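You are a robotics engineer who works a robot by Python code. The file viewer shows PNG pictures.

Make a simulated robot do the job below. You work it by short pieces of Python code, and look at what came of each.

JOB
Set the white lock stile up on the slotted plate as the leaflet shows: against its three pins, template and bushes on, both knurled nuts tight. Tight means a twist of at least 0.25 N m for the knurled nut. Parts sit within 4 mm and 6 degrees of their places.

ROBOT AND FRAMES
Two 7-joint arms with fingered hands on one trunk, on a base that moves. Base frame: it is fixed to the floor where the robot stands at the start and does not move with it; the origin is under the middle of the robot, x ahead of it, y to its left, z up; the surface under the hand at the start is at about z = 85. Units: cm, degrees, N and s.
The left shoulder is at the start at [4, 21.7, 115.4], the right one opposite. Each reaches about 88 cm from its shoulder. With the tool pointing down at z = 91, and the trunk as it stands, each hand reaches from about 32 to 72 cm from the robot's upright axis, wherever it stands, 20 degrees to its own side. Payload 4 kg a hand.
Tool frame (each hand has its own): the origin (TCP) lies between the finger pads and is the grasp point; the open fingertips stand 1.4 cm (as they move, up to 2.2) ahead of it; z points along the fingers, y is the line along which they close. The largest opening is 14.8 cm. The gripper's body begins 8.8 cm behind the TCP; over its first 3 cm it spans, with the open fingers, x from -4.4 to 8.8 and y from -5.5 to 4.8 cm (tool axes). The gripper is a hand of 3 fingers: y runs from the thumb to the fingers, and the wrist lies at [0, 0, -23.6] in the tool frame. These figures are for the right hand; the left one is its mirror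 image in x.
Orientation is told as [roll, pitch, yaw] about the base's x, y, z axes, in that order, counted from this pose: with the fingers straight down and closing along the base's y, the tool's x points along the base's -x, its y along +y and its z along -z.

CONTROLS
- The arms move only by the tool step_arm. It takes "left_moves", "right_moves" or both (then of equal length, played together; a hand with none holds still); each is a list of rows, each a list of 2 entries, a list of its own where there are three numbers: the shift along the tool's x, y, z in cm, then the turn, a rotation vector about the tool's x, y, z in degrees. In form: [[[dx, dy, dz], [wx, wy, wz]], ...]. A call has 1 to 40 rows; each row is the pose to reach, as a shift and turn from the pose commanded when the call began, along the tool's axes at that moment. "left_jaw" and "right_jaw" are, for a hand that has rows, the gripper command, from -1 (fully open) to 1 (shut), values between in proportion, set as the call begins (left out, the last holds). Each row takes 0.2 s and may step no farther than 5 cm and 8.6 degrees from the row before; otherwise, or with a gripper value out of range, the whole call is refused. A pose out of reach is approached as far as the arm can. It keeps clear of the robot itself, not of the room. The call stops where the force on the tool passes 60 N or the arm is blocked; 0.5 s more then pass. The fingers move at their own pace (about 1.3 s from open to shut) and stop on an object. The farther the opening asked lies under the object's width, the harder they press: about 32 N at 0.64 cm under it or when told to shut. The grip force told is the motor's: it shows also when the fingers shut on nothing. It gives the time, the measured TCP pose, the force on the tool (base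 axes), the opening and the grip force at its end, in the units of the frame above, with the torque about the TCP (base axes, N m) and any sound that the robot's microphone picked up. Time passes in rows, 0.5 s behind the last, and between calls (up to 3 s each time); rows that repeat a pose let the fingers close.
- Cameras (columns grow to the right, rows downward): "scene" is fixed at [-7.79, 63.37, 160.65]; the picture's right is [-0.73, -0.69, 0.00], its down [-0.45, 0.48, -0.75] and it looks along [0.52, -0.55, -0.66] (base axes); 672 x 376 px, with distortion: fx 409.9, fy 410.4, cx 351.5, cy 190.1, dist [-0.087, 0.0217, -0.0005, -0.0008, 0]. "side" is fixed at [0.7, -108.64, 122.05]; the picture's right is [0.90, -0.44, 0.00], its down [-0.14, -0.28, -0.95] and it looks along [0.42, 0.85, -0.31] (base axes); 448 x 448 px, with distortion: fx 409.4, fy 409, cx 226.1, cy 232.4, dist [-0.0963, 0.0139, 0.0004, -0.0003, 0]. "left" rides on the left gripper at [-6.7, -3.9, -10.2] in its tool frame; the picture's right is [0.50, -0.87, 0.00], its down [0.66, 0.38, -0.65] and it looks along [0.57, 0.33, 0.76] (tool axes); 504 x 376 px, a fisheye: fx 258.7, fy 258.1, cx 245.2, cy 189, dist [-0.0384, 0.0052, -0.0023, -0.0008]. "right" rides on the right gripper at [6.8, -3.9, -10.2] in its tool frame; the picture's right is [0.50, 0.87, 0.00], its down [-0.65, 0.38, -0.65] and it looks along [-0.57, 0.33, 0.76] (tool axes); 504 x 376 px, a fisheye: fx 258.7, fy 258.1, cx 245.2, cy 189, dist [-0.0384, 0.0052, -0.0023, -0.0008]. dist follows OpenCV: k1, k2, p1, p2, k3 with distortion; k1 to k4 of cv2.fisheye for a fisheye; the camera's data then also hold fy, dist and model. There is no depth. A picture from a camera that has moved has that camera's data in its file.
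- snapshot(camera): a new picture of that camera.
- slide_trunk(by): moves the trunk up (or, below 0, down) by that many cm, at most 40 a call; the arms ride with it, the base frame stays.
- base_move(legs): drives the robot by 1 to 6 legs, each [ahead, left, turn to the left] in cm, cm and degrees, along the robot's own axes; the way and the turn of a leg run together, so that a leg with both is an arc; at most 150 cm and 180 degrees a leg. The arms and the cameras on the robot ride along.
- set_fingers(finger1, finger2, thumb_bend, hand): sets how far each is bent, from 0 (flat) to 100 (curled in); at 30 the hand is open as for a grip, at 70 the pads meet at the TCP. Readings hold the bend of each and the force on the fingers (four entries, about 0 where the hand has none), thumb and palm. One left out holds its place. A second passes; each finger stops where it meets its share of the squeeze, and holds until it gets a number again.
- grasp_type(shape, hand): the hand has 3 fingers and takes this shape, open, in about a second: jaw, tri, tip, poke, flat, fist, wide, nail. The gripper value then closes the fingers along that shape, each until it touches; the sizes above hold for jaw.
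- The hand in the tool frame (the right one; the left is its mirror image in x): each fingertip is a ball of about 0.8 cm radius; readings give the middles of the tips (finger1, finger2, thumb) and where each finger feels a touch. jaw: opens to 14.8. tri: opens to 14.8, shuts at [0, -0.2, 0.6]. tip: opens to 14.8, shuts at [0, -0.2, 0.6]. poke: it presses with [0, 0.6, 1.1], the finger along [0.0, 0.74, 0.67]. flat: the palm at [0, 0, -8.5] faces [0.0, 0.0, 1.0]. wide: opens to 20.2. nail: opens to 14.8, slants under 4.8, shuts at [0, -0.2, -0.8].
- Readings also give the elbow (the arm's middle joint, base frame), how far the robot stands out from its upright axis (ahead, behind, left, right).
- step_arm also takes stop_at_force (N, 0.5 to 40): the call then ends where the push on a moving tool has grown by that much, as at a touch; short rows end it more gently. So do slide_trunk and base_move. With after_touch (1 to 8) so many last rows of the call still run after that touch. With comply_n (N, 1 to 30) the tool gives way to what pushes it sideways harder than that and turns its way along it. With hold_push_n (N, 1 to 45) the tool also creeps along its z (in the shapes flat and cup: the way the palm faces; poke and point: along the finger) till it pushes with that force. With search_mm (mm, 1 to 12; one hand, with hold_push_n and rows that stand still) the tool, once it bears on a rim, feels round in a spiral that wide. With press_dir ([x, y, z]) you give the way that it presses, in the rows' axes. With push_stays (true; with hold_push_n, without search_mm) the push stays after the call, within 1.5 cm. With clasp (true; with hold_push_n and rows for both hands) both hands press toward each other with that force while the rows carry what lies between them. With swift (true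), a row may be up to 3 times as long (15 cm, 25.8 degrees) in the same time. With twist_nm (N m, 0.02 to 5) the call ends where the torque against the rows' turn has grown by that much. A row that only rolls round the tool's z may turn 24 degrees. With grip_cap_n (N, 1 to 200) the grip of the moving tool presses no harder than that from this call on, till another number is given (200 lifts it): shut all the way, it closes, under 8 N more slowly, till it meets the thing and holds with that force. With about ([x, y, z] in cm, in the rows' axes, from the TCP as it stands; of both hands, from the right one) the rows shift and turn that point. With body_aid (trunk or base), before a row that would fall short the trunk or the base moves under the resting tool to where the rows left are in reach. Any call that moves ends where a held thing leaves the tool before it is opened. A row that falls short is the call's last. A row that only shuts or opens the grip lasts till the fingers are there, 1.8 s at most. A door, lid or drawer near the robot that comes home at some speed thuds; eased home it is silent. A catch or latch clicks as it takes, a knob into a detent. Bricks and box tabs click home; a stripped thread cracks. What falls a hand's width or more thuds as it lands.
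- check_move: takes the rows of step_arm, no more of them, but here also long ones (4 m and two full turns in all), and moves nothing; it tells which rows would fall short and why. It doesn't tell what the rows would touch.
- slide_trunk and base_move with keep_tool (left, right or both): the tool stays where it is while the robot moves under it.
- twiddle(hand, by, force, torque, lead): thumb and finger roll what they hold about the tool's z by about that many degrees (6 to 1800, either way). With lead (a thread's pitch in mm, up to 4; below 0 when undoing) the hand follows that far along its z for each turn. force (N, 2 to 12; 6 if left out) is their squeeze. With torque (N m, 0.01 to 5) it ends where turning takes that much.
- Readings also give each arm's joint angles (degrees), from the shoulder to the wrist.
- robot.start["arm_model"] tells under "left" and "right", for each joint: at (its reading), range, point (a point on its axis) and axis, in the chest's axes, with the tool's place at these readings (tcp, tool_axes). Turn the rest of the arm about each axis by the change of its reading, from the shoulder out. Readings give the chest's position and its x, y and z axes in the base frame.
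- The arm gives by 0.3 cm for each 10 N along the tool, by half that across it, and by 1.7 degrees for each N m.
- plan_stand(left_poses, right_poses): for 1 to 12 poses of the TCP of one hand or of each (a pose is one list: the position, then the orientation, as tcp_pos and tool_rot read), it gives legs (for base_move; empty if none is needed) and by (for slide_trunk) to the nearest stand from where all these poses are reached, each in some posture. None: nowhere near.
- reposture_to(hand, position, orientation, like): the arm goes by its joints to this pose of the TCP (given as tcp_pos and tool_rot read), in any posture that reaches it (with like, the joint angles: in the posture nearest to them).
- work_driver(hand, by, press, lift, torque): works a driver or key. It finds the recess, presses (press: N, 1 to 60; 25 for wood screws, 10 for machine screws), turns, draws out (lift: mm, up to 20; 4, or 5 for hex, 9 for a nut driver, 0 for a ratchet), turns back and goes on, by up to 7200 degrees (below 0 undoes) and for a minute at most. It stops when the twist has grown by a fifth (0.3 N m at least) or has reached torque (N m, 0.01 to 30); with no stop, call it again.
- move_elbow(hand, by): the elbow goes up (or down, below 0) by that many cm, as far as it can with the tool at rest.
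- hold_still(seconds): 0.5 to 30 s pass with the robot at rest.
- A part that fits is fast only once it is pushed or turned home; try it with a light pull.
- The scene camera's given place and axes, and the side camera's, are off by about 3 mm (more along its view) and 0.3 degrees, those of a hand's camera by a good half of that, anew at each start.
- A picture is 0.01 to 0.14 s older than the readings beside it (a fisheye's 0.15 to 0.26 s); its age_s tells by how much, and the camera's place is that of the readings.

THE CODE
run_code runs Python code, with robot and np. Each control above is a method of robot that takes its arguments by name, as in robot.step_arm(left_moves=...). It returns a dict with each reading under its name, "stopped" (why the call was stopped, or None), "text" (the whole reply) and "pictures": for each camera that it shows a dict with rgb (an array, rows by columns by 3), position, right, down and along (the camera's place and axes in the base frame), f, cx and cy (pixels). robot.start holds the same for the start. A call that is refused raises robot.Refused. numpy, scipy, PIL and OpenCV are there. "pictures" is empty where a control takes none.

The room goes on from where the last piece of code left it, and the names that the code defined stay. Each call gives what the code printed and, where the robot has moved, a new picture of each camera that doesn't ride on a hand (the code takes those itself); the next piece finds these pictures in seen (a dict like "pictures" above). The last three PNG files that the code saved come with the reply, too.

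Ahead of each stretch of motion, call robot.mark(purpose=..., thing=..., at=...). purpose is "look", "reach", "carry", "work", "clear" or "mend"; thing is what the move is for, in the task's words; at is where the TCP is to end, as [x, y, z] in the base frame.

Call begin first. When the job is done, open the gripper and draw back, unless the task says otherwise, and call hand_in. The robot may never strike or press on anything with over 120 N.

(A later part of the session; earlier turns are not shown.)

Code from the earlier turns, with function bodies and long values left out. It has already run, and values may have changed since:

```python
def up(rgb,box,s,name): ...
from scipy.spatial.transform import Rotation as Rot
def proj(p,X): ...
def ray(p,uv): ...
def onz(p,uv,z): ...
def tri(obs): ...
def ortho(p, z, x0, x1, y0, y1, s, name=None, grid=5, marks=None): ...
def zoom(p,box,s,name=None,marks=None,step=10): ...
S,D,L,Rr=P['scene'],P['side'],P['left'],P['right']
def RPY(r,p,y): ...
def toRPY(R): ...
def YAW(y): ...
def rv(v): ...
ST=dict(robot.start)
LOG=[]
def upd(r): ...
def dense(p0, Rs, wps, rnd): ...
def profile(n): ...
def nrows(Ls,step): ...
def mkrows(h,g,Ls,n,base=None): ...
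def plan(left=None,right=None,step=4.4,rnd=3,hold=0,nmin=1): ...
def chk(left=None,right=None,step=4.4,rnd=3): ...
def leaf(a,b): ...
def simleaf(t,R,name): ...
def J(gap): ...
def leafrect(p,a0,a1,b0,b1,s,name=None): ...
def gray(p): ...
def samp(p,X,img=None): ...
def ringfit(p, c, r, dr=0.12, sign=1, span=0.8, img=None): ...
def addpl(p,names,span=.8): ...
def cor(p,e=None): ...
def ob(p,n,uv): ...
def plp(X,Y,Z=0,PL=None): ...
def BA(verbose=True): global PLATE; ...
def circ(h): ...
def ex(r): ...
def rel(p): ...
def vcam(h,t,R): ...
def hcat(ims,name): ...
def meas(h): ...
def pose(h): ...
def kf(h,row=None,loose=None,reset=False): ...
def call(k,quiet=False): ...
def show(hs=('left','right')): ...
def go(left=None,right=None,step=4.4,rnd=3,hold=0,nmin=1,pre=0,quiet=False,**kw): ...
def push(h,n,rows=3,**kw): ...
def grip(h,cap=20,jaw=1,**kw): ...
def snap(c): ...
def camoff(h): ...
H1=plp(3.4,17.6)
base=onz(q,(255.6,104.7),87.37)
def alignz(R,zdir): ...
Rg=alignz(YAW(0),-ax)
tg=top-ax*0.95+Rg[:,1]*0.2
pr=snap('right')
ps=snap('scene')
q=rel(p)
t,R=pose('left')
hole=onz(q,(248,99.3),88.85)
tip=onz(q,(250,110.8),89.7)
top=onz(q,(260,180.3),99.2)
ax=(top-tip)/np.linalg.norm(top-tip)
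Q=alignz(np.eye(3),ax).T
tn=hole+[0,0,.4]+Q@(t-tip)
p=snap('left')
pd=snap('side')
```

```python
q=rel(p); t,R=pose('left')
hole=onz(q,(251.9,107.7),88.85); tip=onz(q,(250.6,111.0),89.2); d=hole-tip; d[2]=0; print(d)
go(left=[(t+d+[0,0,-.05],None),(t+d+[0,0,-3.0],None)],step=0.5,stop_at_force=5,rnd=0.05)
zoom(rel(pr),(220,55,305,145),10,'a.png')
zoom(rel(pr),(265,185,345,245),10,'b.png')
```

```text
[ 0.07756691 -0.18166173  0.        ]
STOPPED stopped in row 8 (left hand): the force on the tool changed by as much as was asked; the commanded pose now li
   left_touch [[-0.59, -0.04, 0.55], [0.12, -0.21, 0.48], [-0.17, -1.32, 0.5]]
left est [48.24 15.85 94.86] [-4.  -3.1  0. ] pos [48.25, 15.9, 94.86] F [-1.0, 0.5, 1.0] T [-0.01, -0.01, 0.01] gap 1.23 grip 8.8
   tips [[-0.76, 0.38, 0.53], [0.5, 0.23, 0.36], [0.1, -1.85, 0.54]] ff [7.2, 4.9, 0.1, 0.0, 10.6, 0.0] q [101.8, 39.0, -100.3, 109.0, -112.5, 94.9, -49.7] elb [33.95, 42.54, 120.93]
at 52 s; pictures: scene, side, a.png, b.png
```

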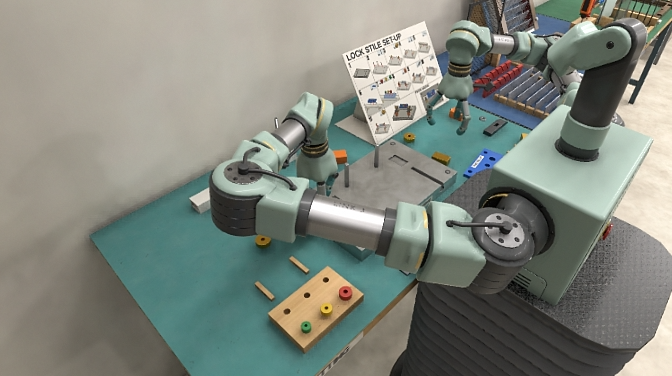

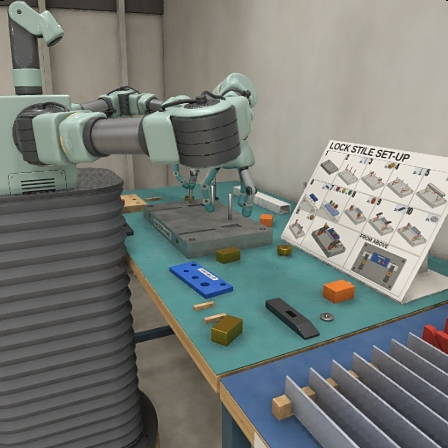

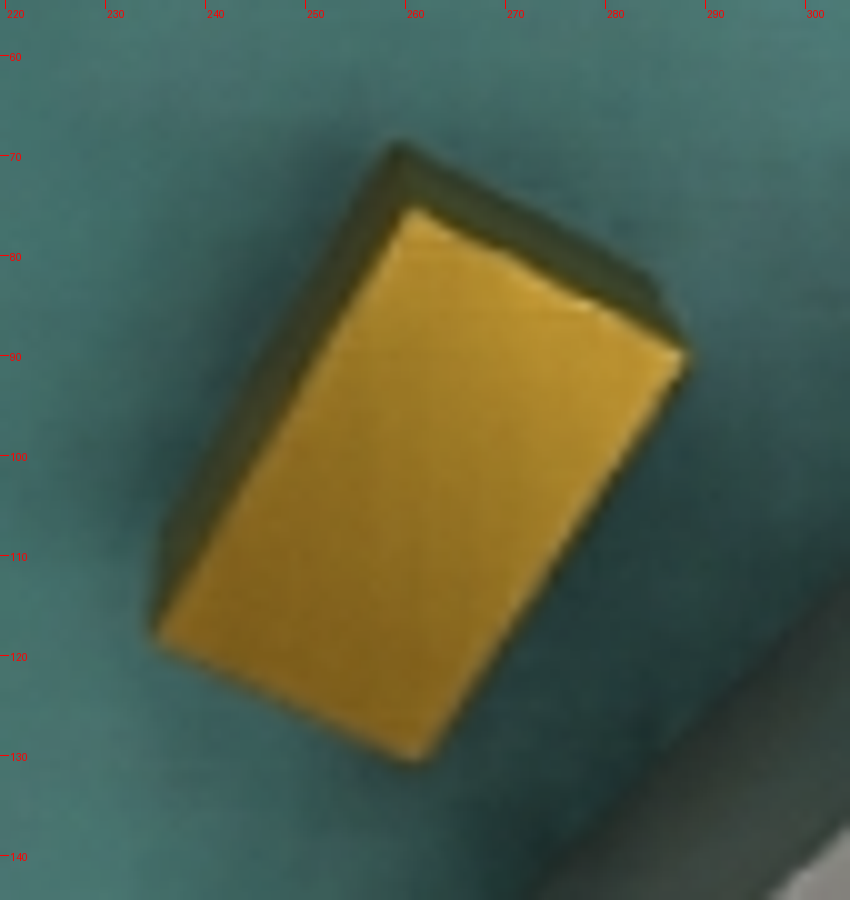

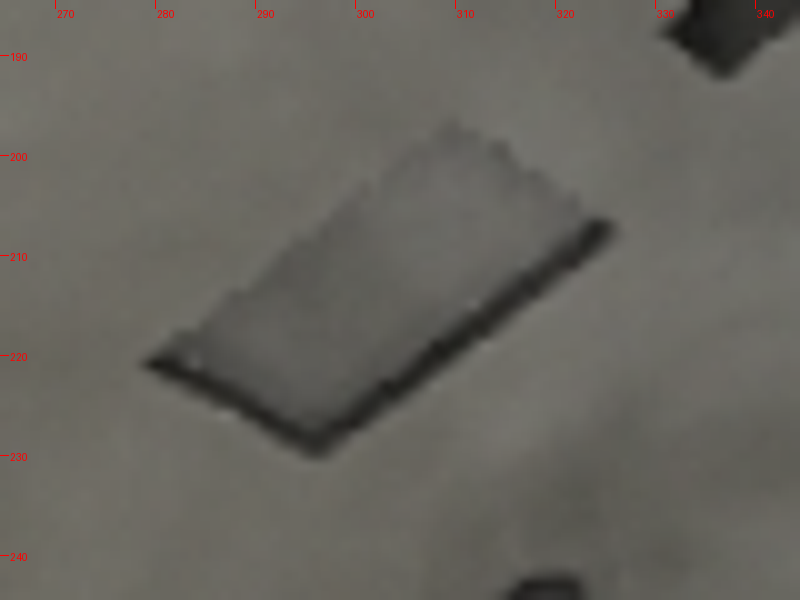

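```python
q=rel(pr)
for uv in[(259.3,68.3),(285,82)]: print(onz(q,uv,84.85).round(2))
def rect(q,uvs,z):
    C=np.array([onz(q,uv,z) for uv in uvs]); e=[C[(i+1)%4]-C[i] for i in range(4)]
    print('z',z,'ctr',C.mean(0).round(2),'len',[round(float(np.linalg.norm(x)),2) for x in e],'ang',[round(float(np.degrees(np.arctan2(x[1],x[0]))),1) for x in e]); return C
for z in(87.15,87.35): print(rect(q,[(260.8,75),(288.6,89.7),(261.5,131.3),(234.3,118.3)],z)[:2].round(2))
C=rect(q,[(309.7,196.3),(326.5,207.3),(296.3,230.5),(278.3,220.7)],88.85); print(plp(3.5,-12.5))
rect(cor(Rr),[(277,155.3),(291,162.3),(274.5,181.7),(260.5,175.2)],88.85)
rect(cor(L),[(182.2,53.6),(200,42.6),(219,70.5),(202,80.5)],88.85); print(plp(3.5,12.5))
# second block from the side camera
rect(cor(D),[(210.6,328.3),(226,332.3),(242,319),(228,314.2)],87.35)
rect(cor(D),[(216,251.3),(223.3,255),(239.3,250.6),(232.5,246.4)],87.35)
print(onz(cor(D),(226,345.8),84.85),onz(cor(D),(223.3,263.3),84.85))
ortho(cor(D),84.85,15,45,-70,-20,22,'a.png')
```

```text
[ 39.11 -29.14  84.85]
[ 38.61 -26.29  84.85]
z 87.15 ctr [ 41.35 -27.27  87.15] len [2.88, 4.98, 2.97, 4.94] ang [100.3, 10.2, -80.6, -170.9]
[[ 39.16 -29.1   87.15]
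 [ 38.65 -26.27  87.15]]
z 87.35 ctr [ 41.29 -27.33  87.35] len [2.85, 4.94, 2.94, 4.89] ang [100.3, 10.2, -80.6, -170.9]
[[ 39.12 -29.15  87.35]
 [ 38.62 -26.34  87.35]]
z 88.85 ctr [ 48.23 -15.16  88.85] len [3.0, 5.12, 3.16, 5.07] ang [91.1, 0.7, -90.0, 178.9]
[ 48.2354737  -14.95959224  88.85402518]
z 88.85 ctr [ 48.07 -15.04  88.85] len [2.96, 5.12, 3.05, 5.08] ang [91.0, -0.7, -89.8, 178.3]
z 88.85 ctr [48.22 10.01 88.85] len [3.03, 5.09, 2.95, 5.14] ang [-91.1, 179.8, 89.9, 0.7]
[48.21714474 10.04040104 88.85402518]
z 87.35 ctr [ 26.38 -56.86  87.35] len [2.68, 4.8, 2.77, 5.23] ang [-51.3, 30.9, 119.7, -147.9]
z 87.35 ctr [ 40.95 -27.74  87.35] len [2.91, 4.72, 3.24, 5.15] ang [-79.7, 11.2, 92.8, -165.6]
[ 25.11172931 -59.17430762  84.85      ] [ 39.26211342 -28.77639893  84.85      ]
at 52 s; pictures: a.png
```

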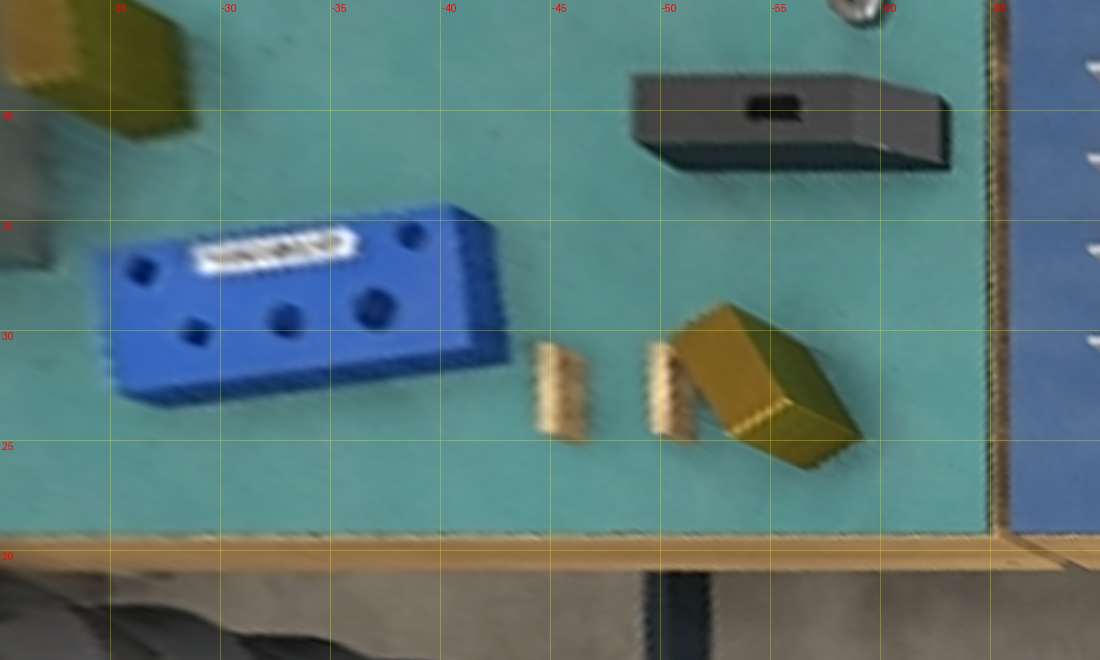

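```python
def B(r): return float(np.clip(30+(8.2-r)/0.185,0,100))
def fingers(h,r1,r2,rt,quiet=False):
    r=upd(robot.set_fingers(finger1=B(r1),finger2=B(r2),thumb_bend=B(rt),hand=h)); LOG.append(r['text'])
    if r['stopped']: print('STOPPED',r['stopped'])
    if not quiet: ex(r); show([h])
    return r
def u2(a): return np.array([np.cos(np.radians(a)),np.sin(np.radians(a)),0])
BA_c=np.array([41.32,-27.3,87.1]); tg=BA_c-2.6*u2(9.8)
robot.mark(purpose='reach',thing='first brass block',at=tg.tolist())
fingers('right',2.4,2.4,6.8)
t,R=pose('left')
go(left=[(t+[0,0,6],None),([60,27,103],YAW(0))],right=[(tg+[0,0,4],YAW(99.8))],pre=2,left_jaw=J(4),step=4.8)
pr=snap('right'); pl=snap('left'); pd=snap('side'); ps=snap('scene')
ortho(rel(pr),87.3,33,49,-35,-19,55,'a.png',grid=2)
zoom(rel(pl),(0,0,504,376),2.5,'b.png',step=50)
```

```text
left_mean force [-0.08, 0.02, 0.0]
   left_touch [[-0.61, -0.07, 0.5], [0.13, -0.25, 0.48], [-0.23, -1.29, 0.47]]
   right_mean force [0.13, -0.11, 0.2]
right est [ 41.56 -29.18  98.94] [0.4 0.1 8. ] pos [41.52, -29.19, 98.93] F [-0.3, 0.4, -0.8] T [0.01, -0.02, 0.02] gap 6.93 grip 0.0
   tips [[2.09, 1.16, 0.61], [-2.15, 1.23, 0.56], [0.07, -6.93, 0.59]] ff [0.1, 0.1, 0.1, 0.1, 0.0, 0.0] q [93.5, 59.3, -79.7, 119.0, -125.6, 125.0, 98.8] elb [24.98, -51.33, 117.0]
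left est [ 59.92  27.   102.99] [-0.  -0.1 -0.1] pos [59.84, 27.0, 102.98] F [-0.7, -0.4, 0.4] T [-0.01, -0.02, -0.04] gap 4.01 grip 0.0
   tips [[-2.39, 1.3, 0.63], [2.41, 1.35, 0.62], [-0.06, -2.82, 0.62]] ff [0.0, 0.1, 0.0, 0.1, 0.0, 0.1] q [111.3, 33.3, -109.6, 68.5, -105.9, 108.6, -92.8] elb [34.06, 39.17, 126.0]
right est [ 38.63 -27.72  91.2 ] [ 0.  -0.2 99.9] pos [38.61, -27.72, 91.22] F [0.0, -0.2, 0.1] T [-0.01, 0.0, 0.02] gap 6.95 grip 0.1
   tips [[1.99, 1.32, 0.51], [-2.15, 1.23, 0.56], [0.07, -6.93, 0.59]] ff [0.0, 0.0, 0.1, 0.1, 0.1, 0.0] q [91.3, 60.9, -92.2, 127.6, -124.5, 107.2, 22.6] elb [24.52, -52.08, 115.76]
at 57 s; pictures: scene, side, a.png, b.png
```

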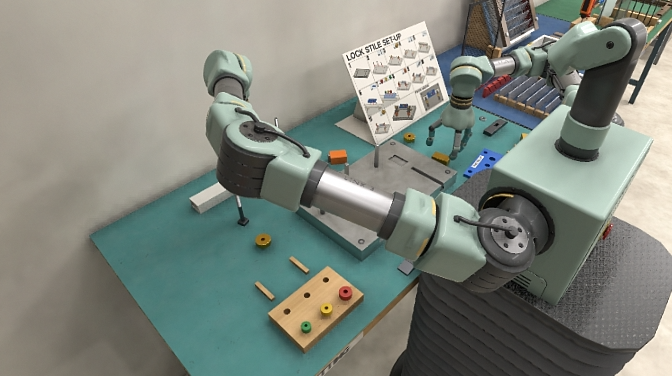

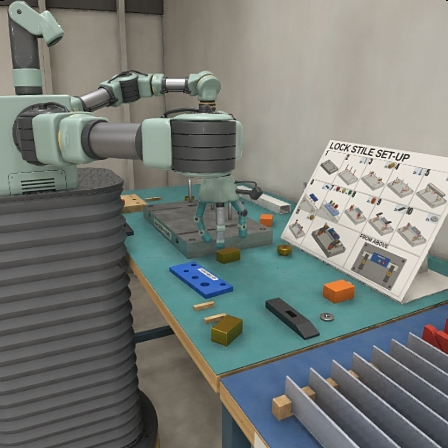

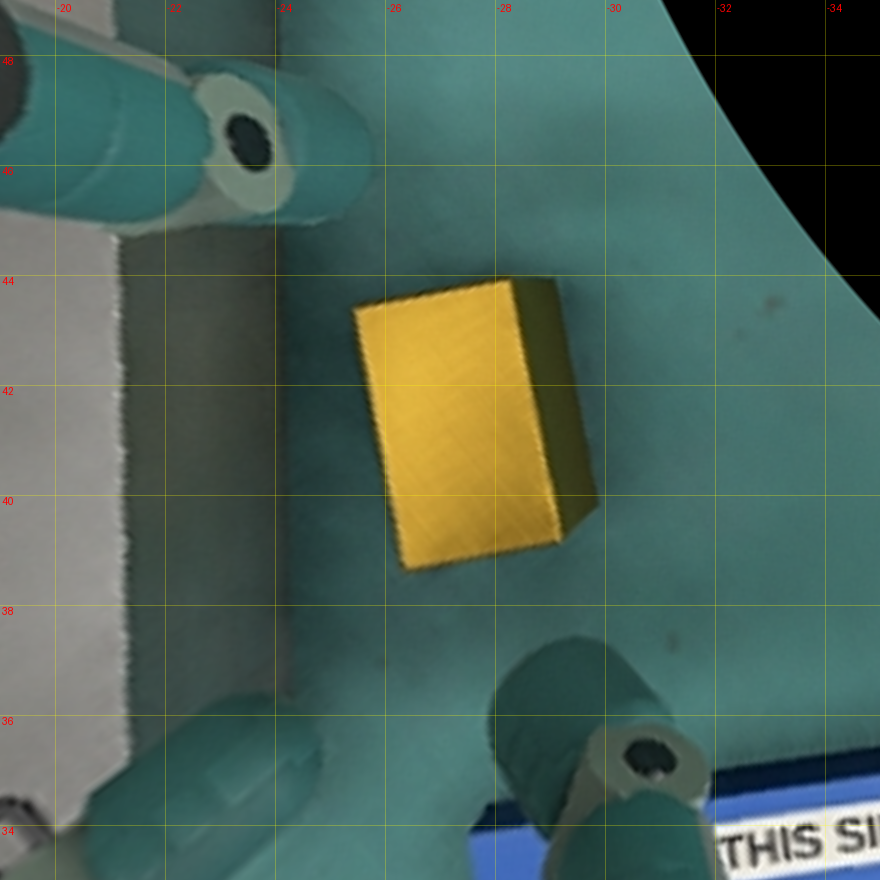

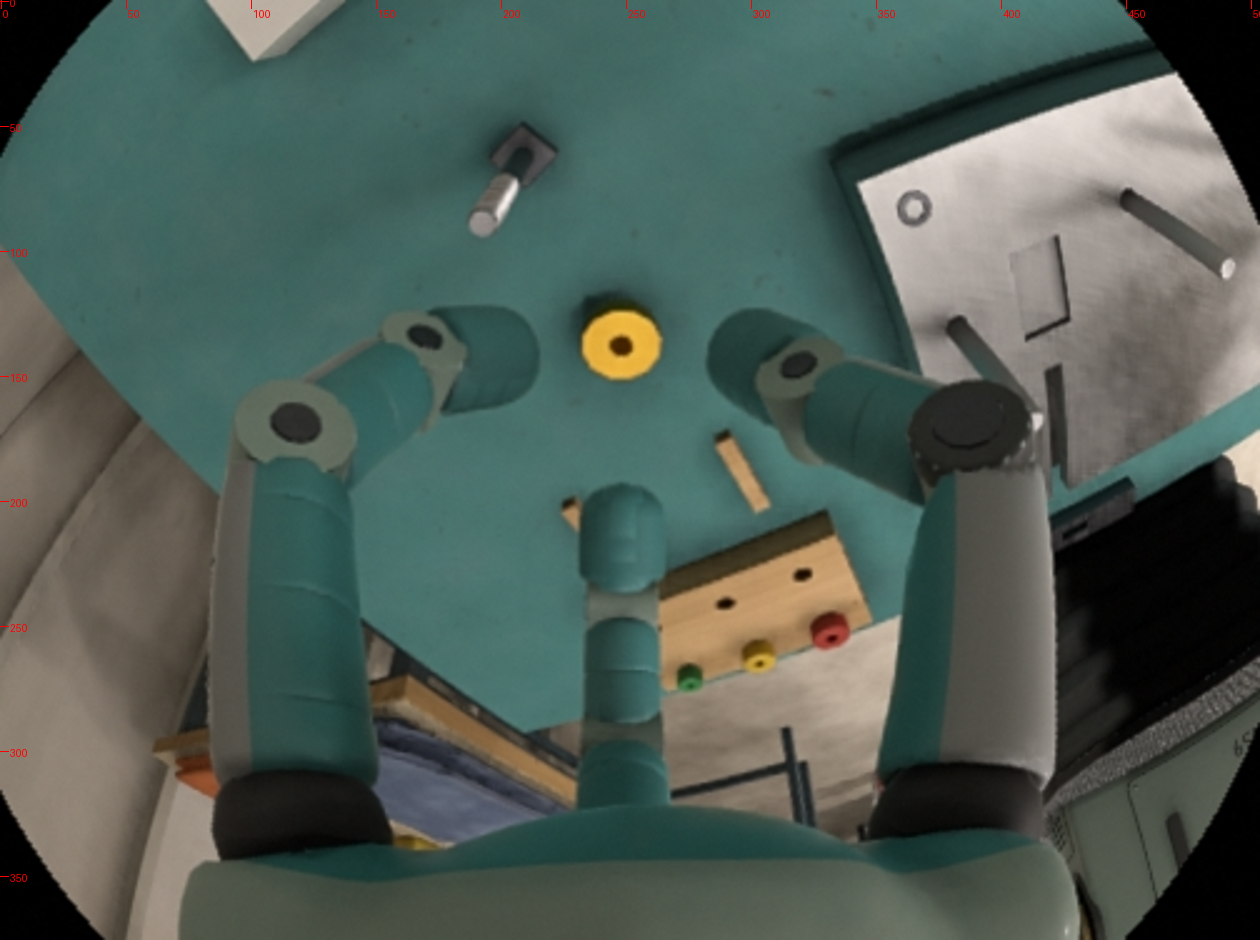

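```python
tg=np.array([41.25,-27.28,86.95])-2.6*u2(10.6)
go(right=[(tg,YAW(100.6))],step=2,quiet=True)
grip('right',20)
p=snap('right'); ortho(rel(p),87.2,35,47,-33,-21,60,'a.png',grid=2)
```

```text
left_mean force [-0.04, 0.08, 0.12]
   right_mean force [0.0, -0.33, 0.07]
   right_touch [[0.6, -0.06, 0.65], None, [0.02, -5.11, 0.62]]
right est [ 38.72 -27.74  87.04] [-1.000e-01 -1.000e-01  1.005e+02] pos [38.72, -27.75, 87.09] F [0.2, -0.8, -0.7] T [0.02, 0.03, 0.03] gap 5.06 grip 20.7
   tips [[0.54, 0.6, 0.72], [-1.07, 0.69, 0.49], [0.0, -5.65, 0.72]] ff [3.5, 0.3, 0.1, 0.1, 3.7, 0.0] q [85.7, 60.4, -93.9, 126.9, -128.5, 102.5, 24.4] elb [24.57, -51.85, 113.8]
circle (array([-0.44, -2.46]), 2.42, np.float64(0.64))
at 60 s; pictures: scene, side, a.png
```

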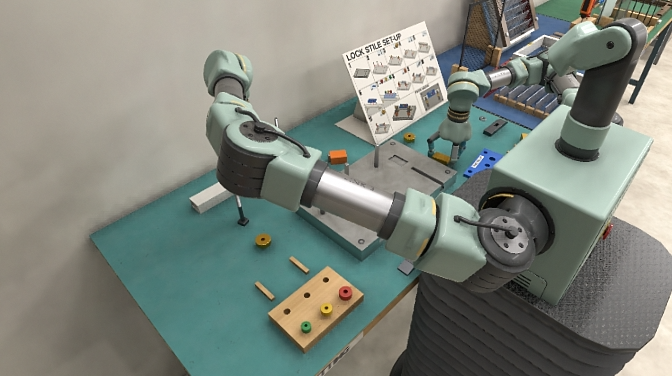

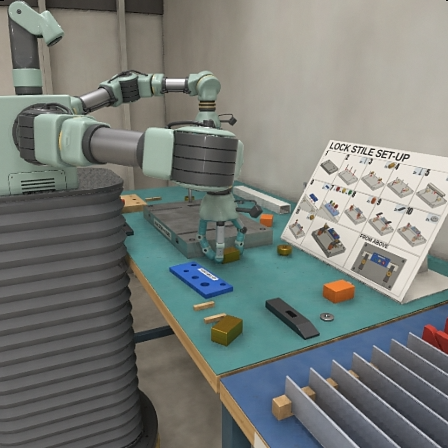

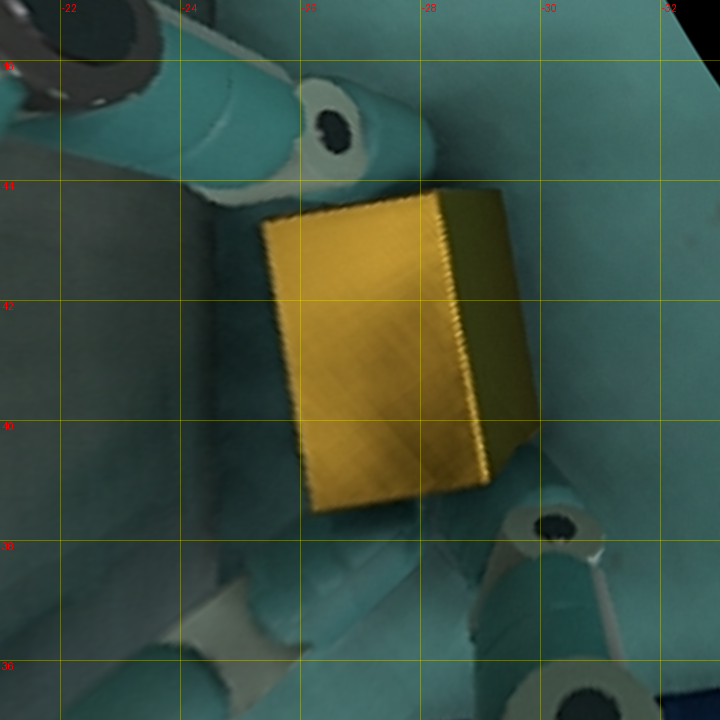

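```python
r=upd(robot.hold_still(seconds=0.5)); ex(r); show(['right']); print(ST['right_bend'])
```

```text
left_mean force [0.05, 0.28, -0.03]
   right_mean force [-0.48, -0.08, -0.2]
   right_touch [[0.08, 0.28, 0.4], None, [0.0, -4.94, 0.6]]
right est [ 38.72 -27.74  87.04] [-1.000e-01 -1.000e-01  1.005e+02] pos [38.77, -27.73, 87.03] F [0.4, -0.3, 0.7] T [0.02, -0.01, -0.01] gap 4.9 grip 19.9
   tips [[0.27, 0.47, 0.5], [-0.71, 0.54, 0.34], [-0.03, -5.54, 0.6]] ff [21.7, 0.1, 0.0, 0.0, 20.3, 0.0] q [85.6, 60.4, -94.0, 126.9, -128.6, 102.4, 24.5] elb [24.57, -51.85, 113.8]
[71.0, 71.0, 45.0]
at 60 s; pictures: scene, side
```

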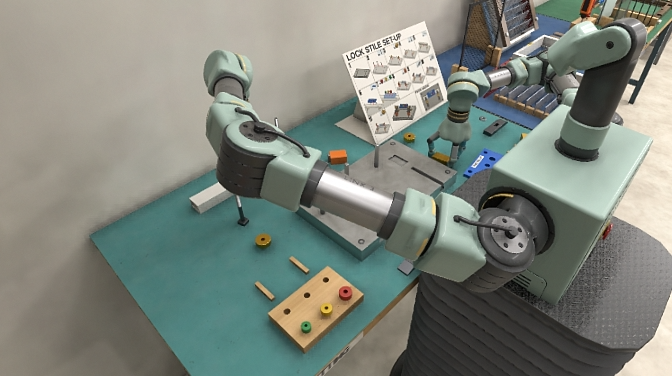

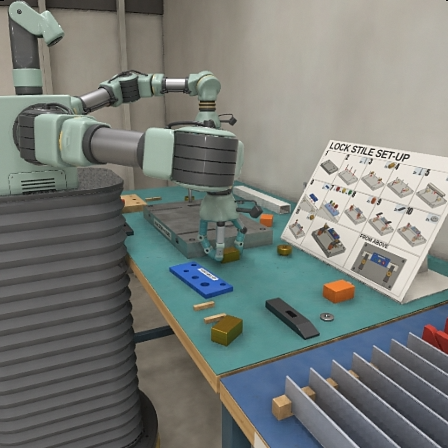

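```python
PKL=plp(3.5,12.5); PKR=plp(3.5,-12.5)
t,R=pose('right')
tg=np.array([PKL[0]-2.35,PKL[1],92.0])
robot.mark(purpose='carry',thing='first brass block',at=[tg[0],tg[1],90.7])
go(right=[(t+[0,0,8],None),([40,4,95],YAW(90)),(tg+[0,0,2.5],YAW(90)),(tg,YAW(90))],step=4,rnd=3)
p=snap('right'); pl=snap('left')
t,R=pose('right')
hcat([ortho(rel(p),t[2]+.15,42,54,4,16,55,grid=2),ortho(rel(p),88.85,42,54,4,16,55,grid=2,marks=[PKL+[a,b,0] for a in(-2.55,2.55) for b in(-1.55,1.55)])],'a.png')
zoom(rel(pl),(380,70,450,160),10,'b.png',marks=[PKL+[a,b,0] for a in(-2.55,2.55) for b in(-1.55,1.55)])
```

```text
right_touch [None, None, [0.0, -5.0, 0.55]]
right est [45.99 10.13 91.64] [ 0.2  0.1 90.3] pos [46.03, 10.16, 91.51] F [0.2, 0.3, -2.4] T [-0.01, 0.09, -0.02] gap 4.86 grip 20.0
   tips [[0.27, 0.47, 0.5], [-0.71, 0.54, 0.34], [-0.03, -5.54, 0.6]] ff [0.1, 0.0, 0.0, 0.1, 19.5, 0.1] q [90.5, -1.9, -90.2, 83.8, -124.7, 109.3, 50.3] elb [40.33, -17.44, 115.58]
at 65 s; pictures: scene, side, a.png, b.png
```

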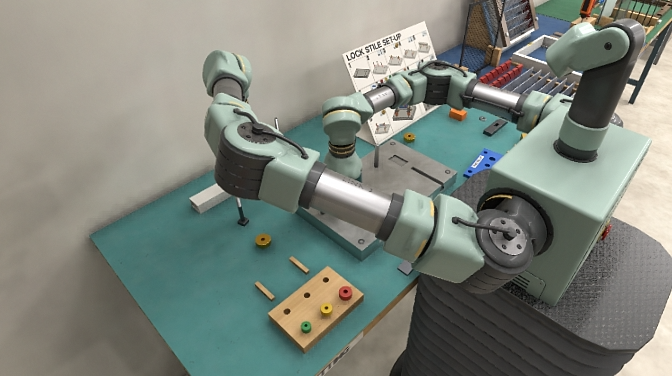

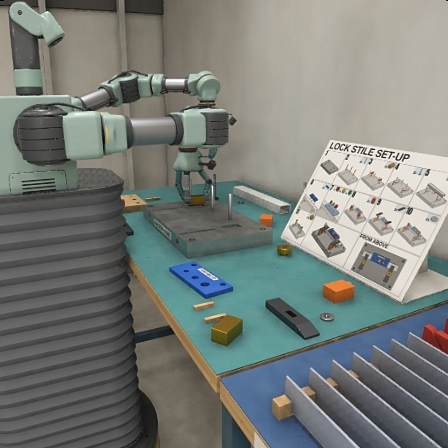

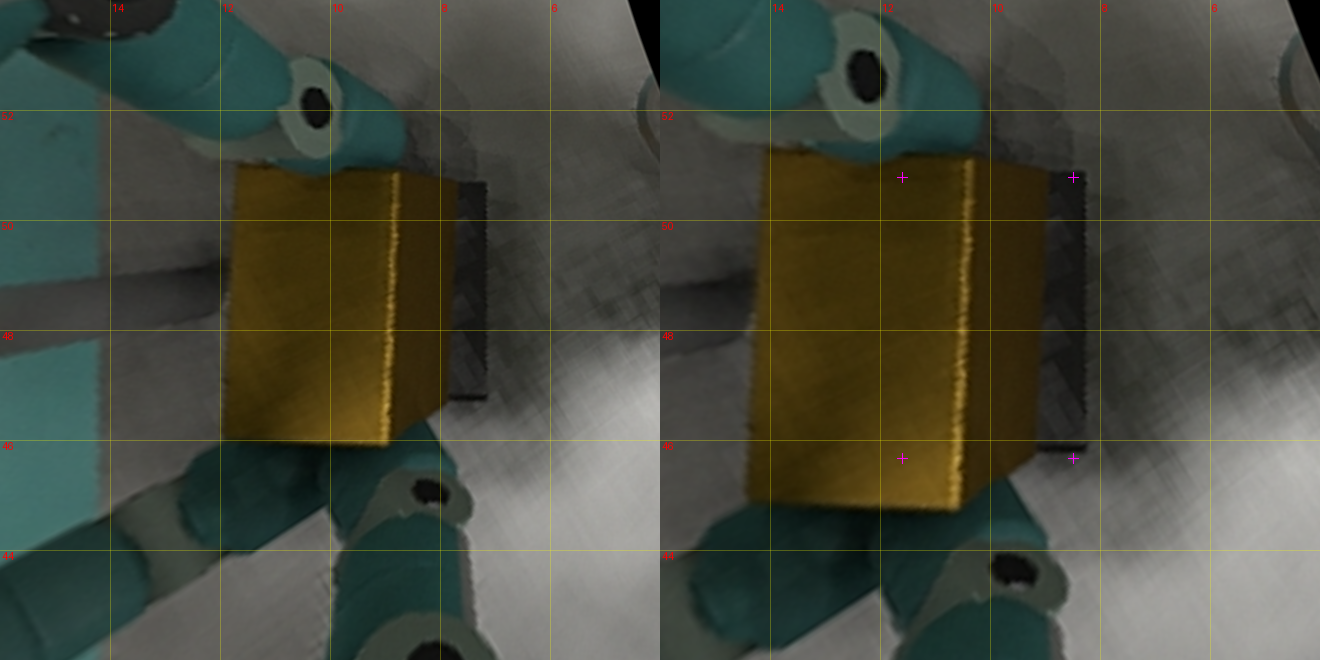

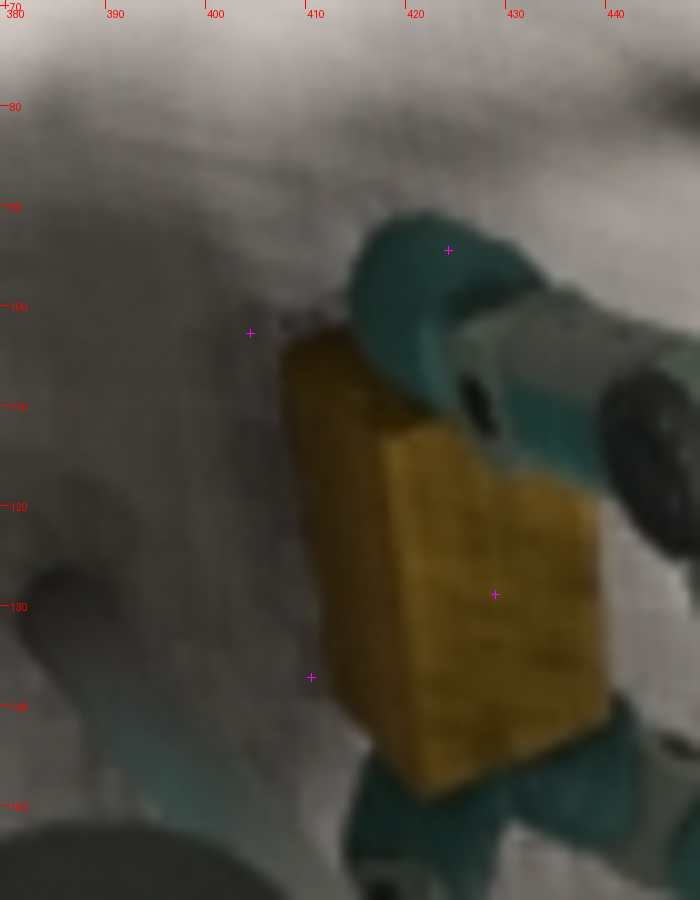

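```python
def moved(h,c,c2,dyaw=0,Q=None):
    t,R=pose(h); Q=rv([0,0,dyaw]) if Q is None else Q
    return np.array(c2,float)+Q@(t-np.array(c,float)),Q@R
def box(c,yaw,l,w):
    c=np.array(c,float); return [c+a*l/2*u2(yaw)+b*w/2*u2(yaw+90) for a,b in((1,1),(1,-1),(-1,-1),(-1,1))]
go(right=[moved('right',[48.45,10.33,0],[48.33,9.81,-.3],2.8)],step=2)
p=snap('right'); t,R=pose('right')
hcat([ortho(rel(p),t[2]+.15,44,53,6,14,75,grid=1),ortho(rel(p),88.85,44,53,6,14,75,grid=1),ortho(rel(p),t[2]+.15-2.4,44,53,6,10,75,grid=1)],'a.png')
```

```text
right_touch [None, None, [0.03, -4.95, 0.59]]
right est [45.81  9.45 91.34] [ 0.1  0.4 93. ] pos [45.72, 9.4, 91.34] F [-0.3, 0.2, -2.9] T [0.01, 0.1, -0.01] gap 4.86 grip 19.8
   tips [[0.27, 0.47, 0.5], [-0.71, 0.54, 0.34], [-0.03, -5.54, 0.6]] ff [0.1, 0.0, 0.0, 0.0, 19.5, 0.0] q [90.7, -1.0, -90.9, 85.6, -124.6, 109.0, 48.6] elb [40.6, -18.07, 115.64]
at 65 s; pictures: scene, side, a.png
```

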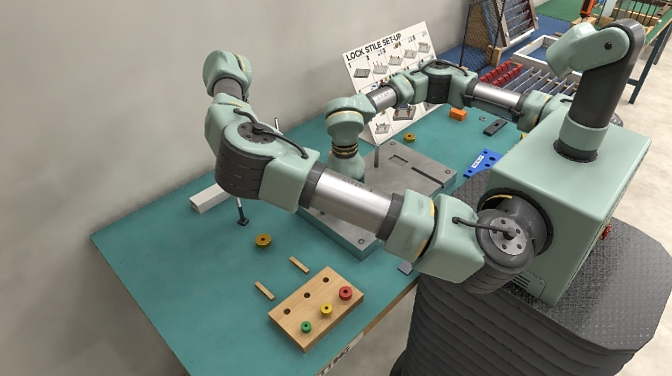

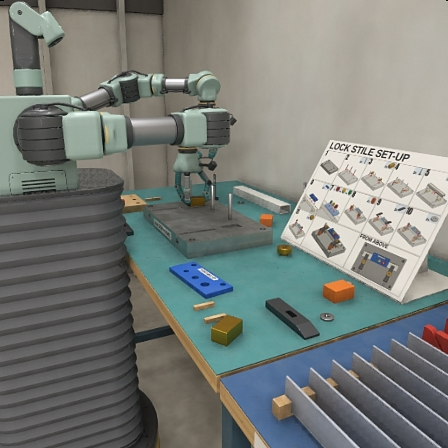

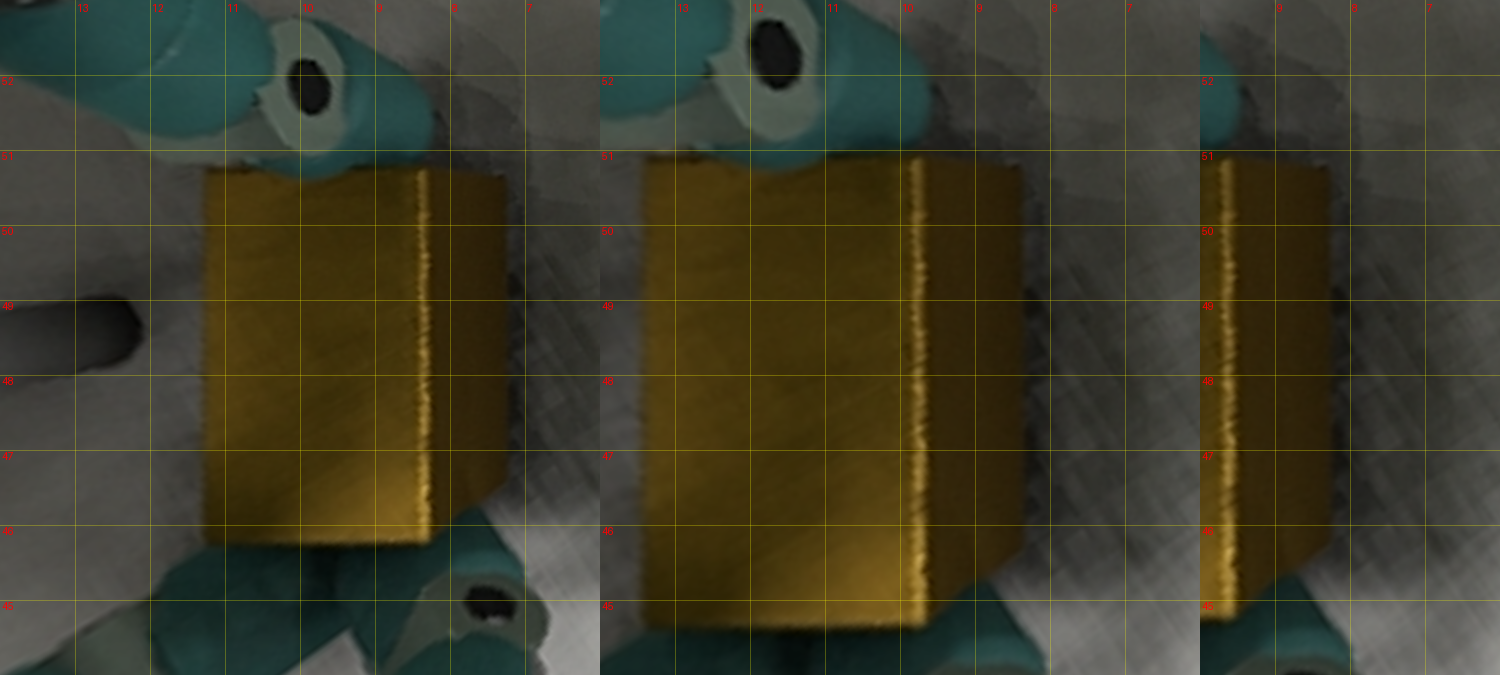

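```python
t,R=pose('right')
go(right=[(t+[0,0,-1.2],None)],step=0.25,stop_at_force=6)
p=snap('right'); pl=snap('left'); pd=snap('side'); t,R=pose('right')
hcat([ortho(rel(p),88.85,44,53,6,14,75,grid=1),zoom(rel(pl),(390,80,450,160),8),zoom(cor(pd),(180,185,215,215),14)],'a.png')
```

```text
STOPPED stopped in row 6 (right hand): the force on the tool changed by as much as was asked; the commanded pose now l
   right_touch [None, None, [-0.01, -5.0, 0.59]]
right est [45.8   9.4  90.88] [-0.   0.5 93.1] pos [45.79, 9.29, 90.88] F [-0.3, 0.9, -0.3] T [-0.01, -0.08, 0.05] gap 4.86 grip 20.1
   tips [[0.27, 0.47, 0.5], [-0.71, 0.54, 0.34], [-0.05, -5.39, 0.63]] ff [0.0, 0.1, 0.1, 0.0, 20.6, 0.0] q [90.3, -0.8, -91.3, 86.0, -125.1, 108.5, 49.0] elb [40.58, -18.12, 115.36]
at 67 s; pictures: scene, side, a.png
```

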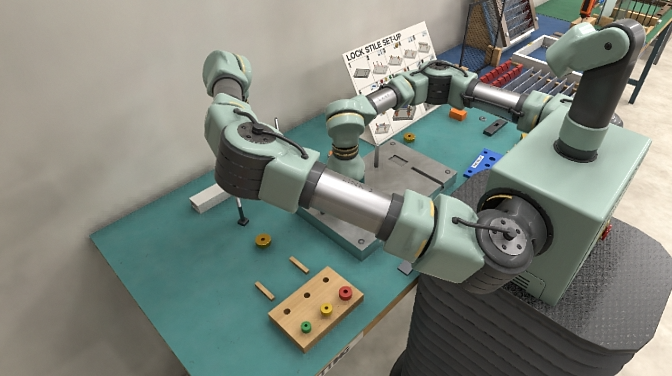

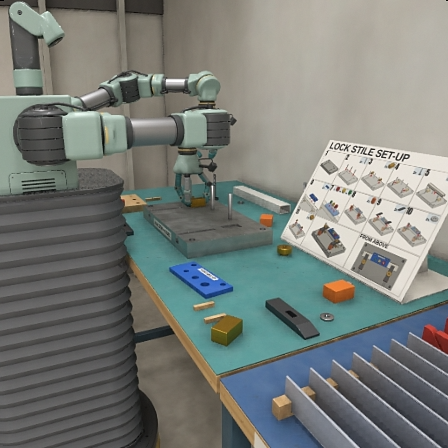

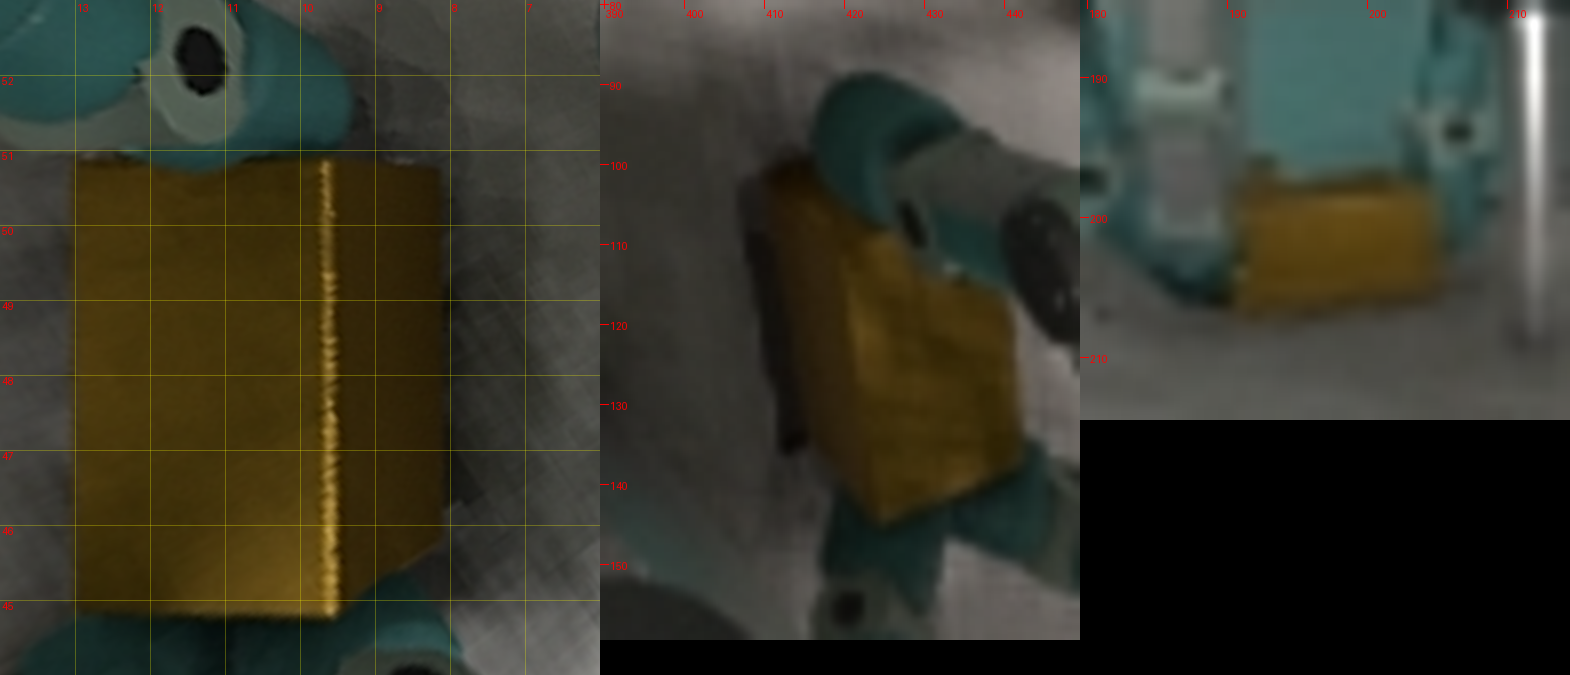

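```python
t,R=pose('right')
go(right=[(t+[0,.31,0],None)],step=0.1,hold=3,hold_push_n=5)
p=snap('right'); pl=snap('left'); pd=snap('side'); t,R=pose('right')
hcat([ortho(rel(p),88.85,44,53,6,14,75,grid=1),zoom(rel(pl),(390,80,450,160),8),zoom(cor(pd),(180,185,215,215),14)],'a.png')
```

```text
left_mean force [0.29, 0.12, 0.08]
   right_mean force [0.43, -0.83, 1.75]
   right_touch [None, None, [0.02, -4.98, 0.6]]
right est [45.81  9.67 90.8 ] [-0.1  0.5 93. ] pos [45.82, 9.58, 90.8] F [-0.3, -0.7, 1.7] T [-0.1, -0.1, -0.06] gap 4.82 grip 20.4
   tips [[0.37, 0.57, 0.43], [-0.71, 0.54, 0.34], [-0.05, -5.39, 0.63]] ff [0.0, 0.1, 0.0, 0.0, 20.2, 0.1] q [90.1, -1.2, -91.2, 85.4, -125.0, 108.3, 48.9] elb [40.42, -17.75, 115.15]
at 69 s; pictures: scene, side, a.png
```

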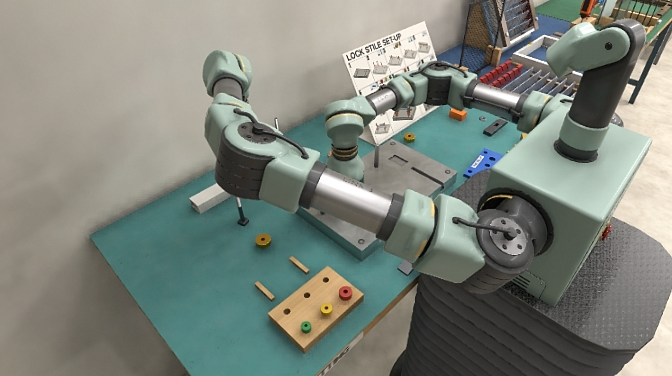

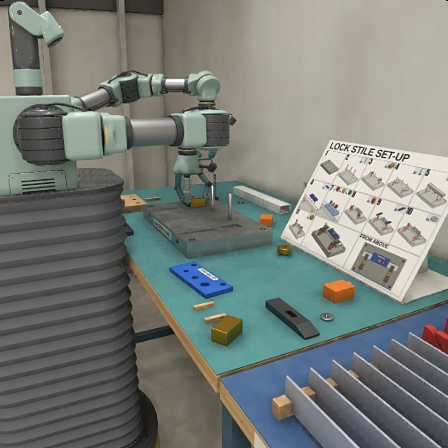

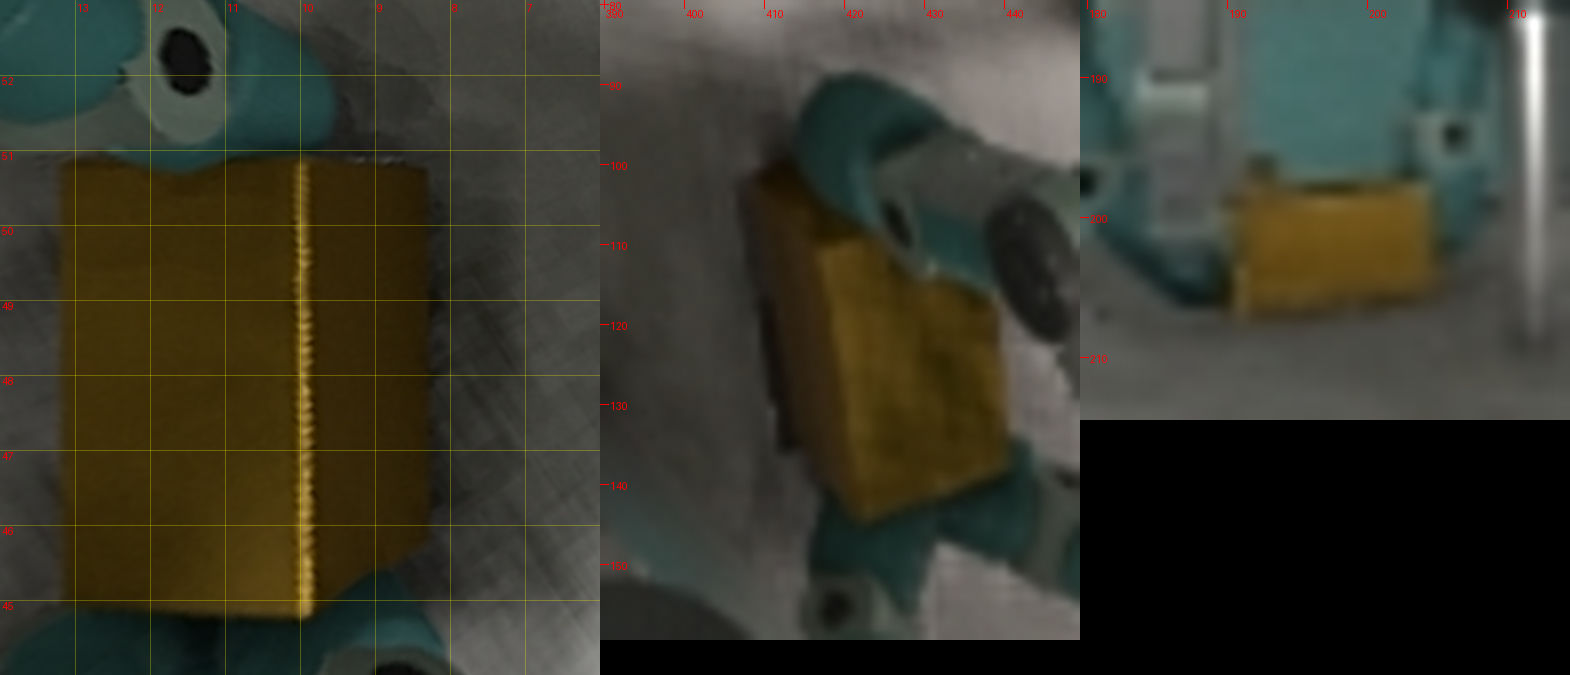

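```python
t,R=pose('right')
go(right=[(t+[0,.25,0],None)],step=0.1,hold=4,hold_push_n=6)
p=snap('right'); pl=snap('left'); pd=snap('side'); t,R=pose('right')
hcat([ortho(rel(p),88.85,44,53,6,14,75,grid=1),zoom(rel(pl),(390,80,450,160),8),zoom(cor(pd),(180,185,215,215),14)],'a.png')
```

```text
left_mean force [0.09, 0.13, 0.42]
   right_mean force [0.47, -0.72, 2.38]
   right_touch [None, None, [-0.02, -5.03, 0.63]]
right est [45.79  9.89 90.69] [-0.1  0.5 93. ] pos [45.74, 9.78, 90.69] F [-0.4, -1.1, 3.2] T [-0.09, -0.12, -0.01] gap 4.82 grip 20.6
   tips [[0.37, 0.57, 0.43], [-0.71, 0.54, 0.34], [-0.05, -5.39, 0.63]] ff [0.0, 0.0, 0.1, 0.0, 20.6, 0.0] q [90.0, -1.6, -91.3, 84.9, -125.0, 108.2, 48.9] elb [40.31, -17.44, 114.87]
at 70 s; pictures: scene, side, a.png
```

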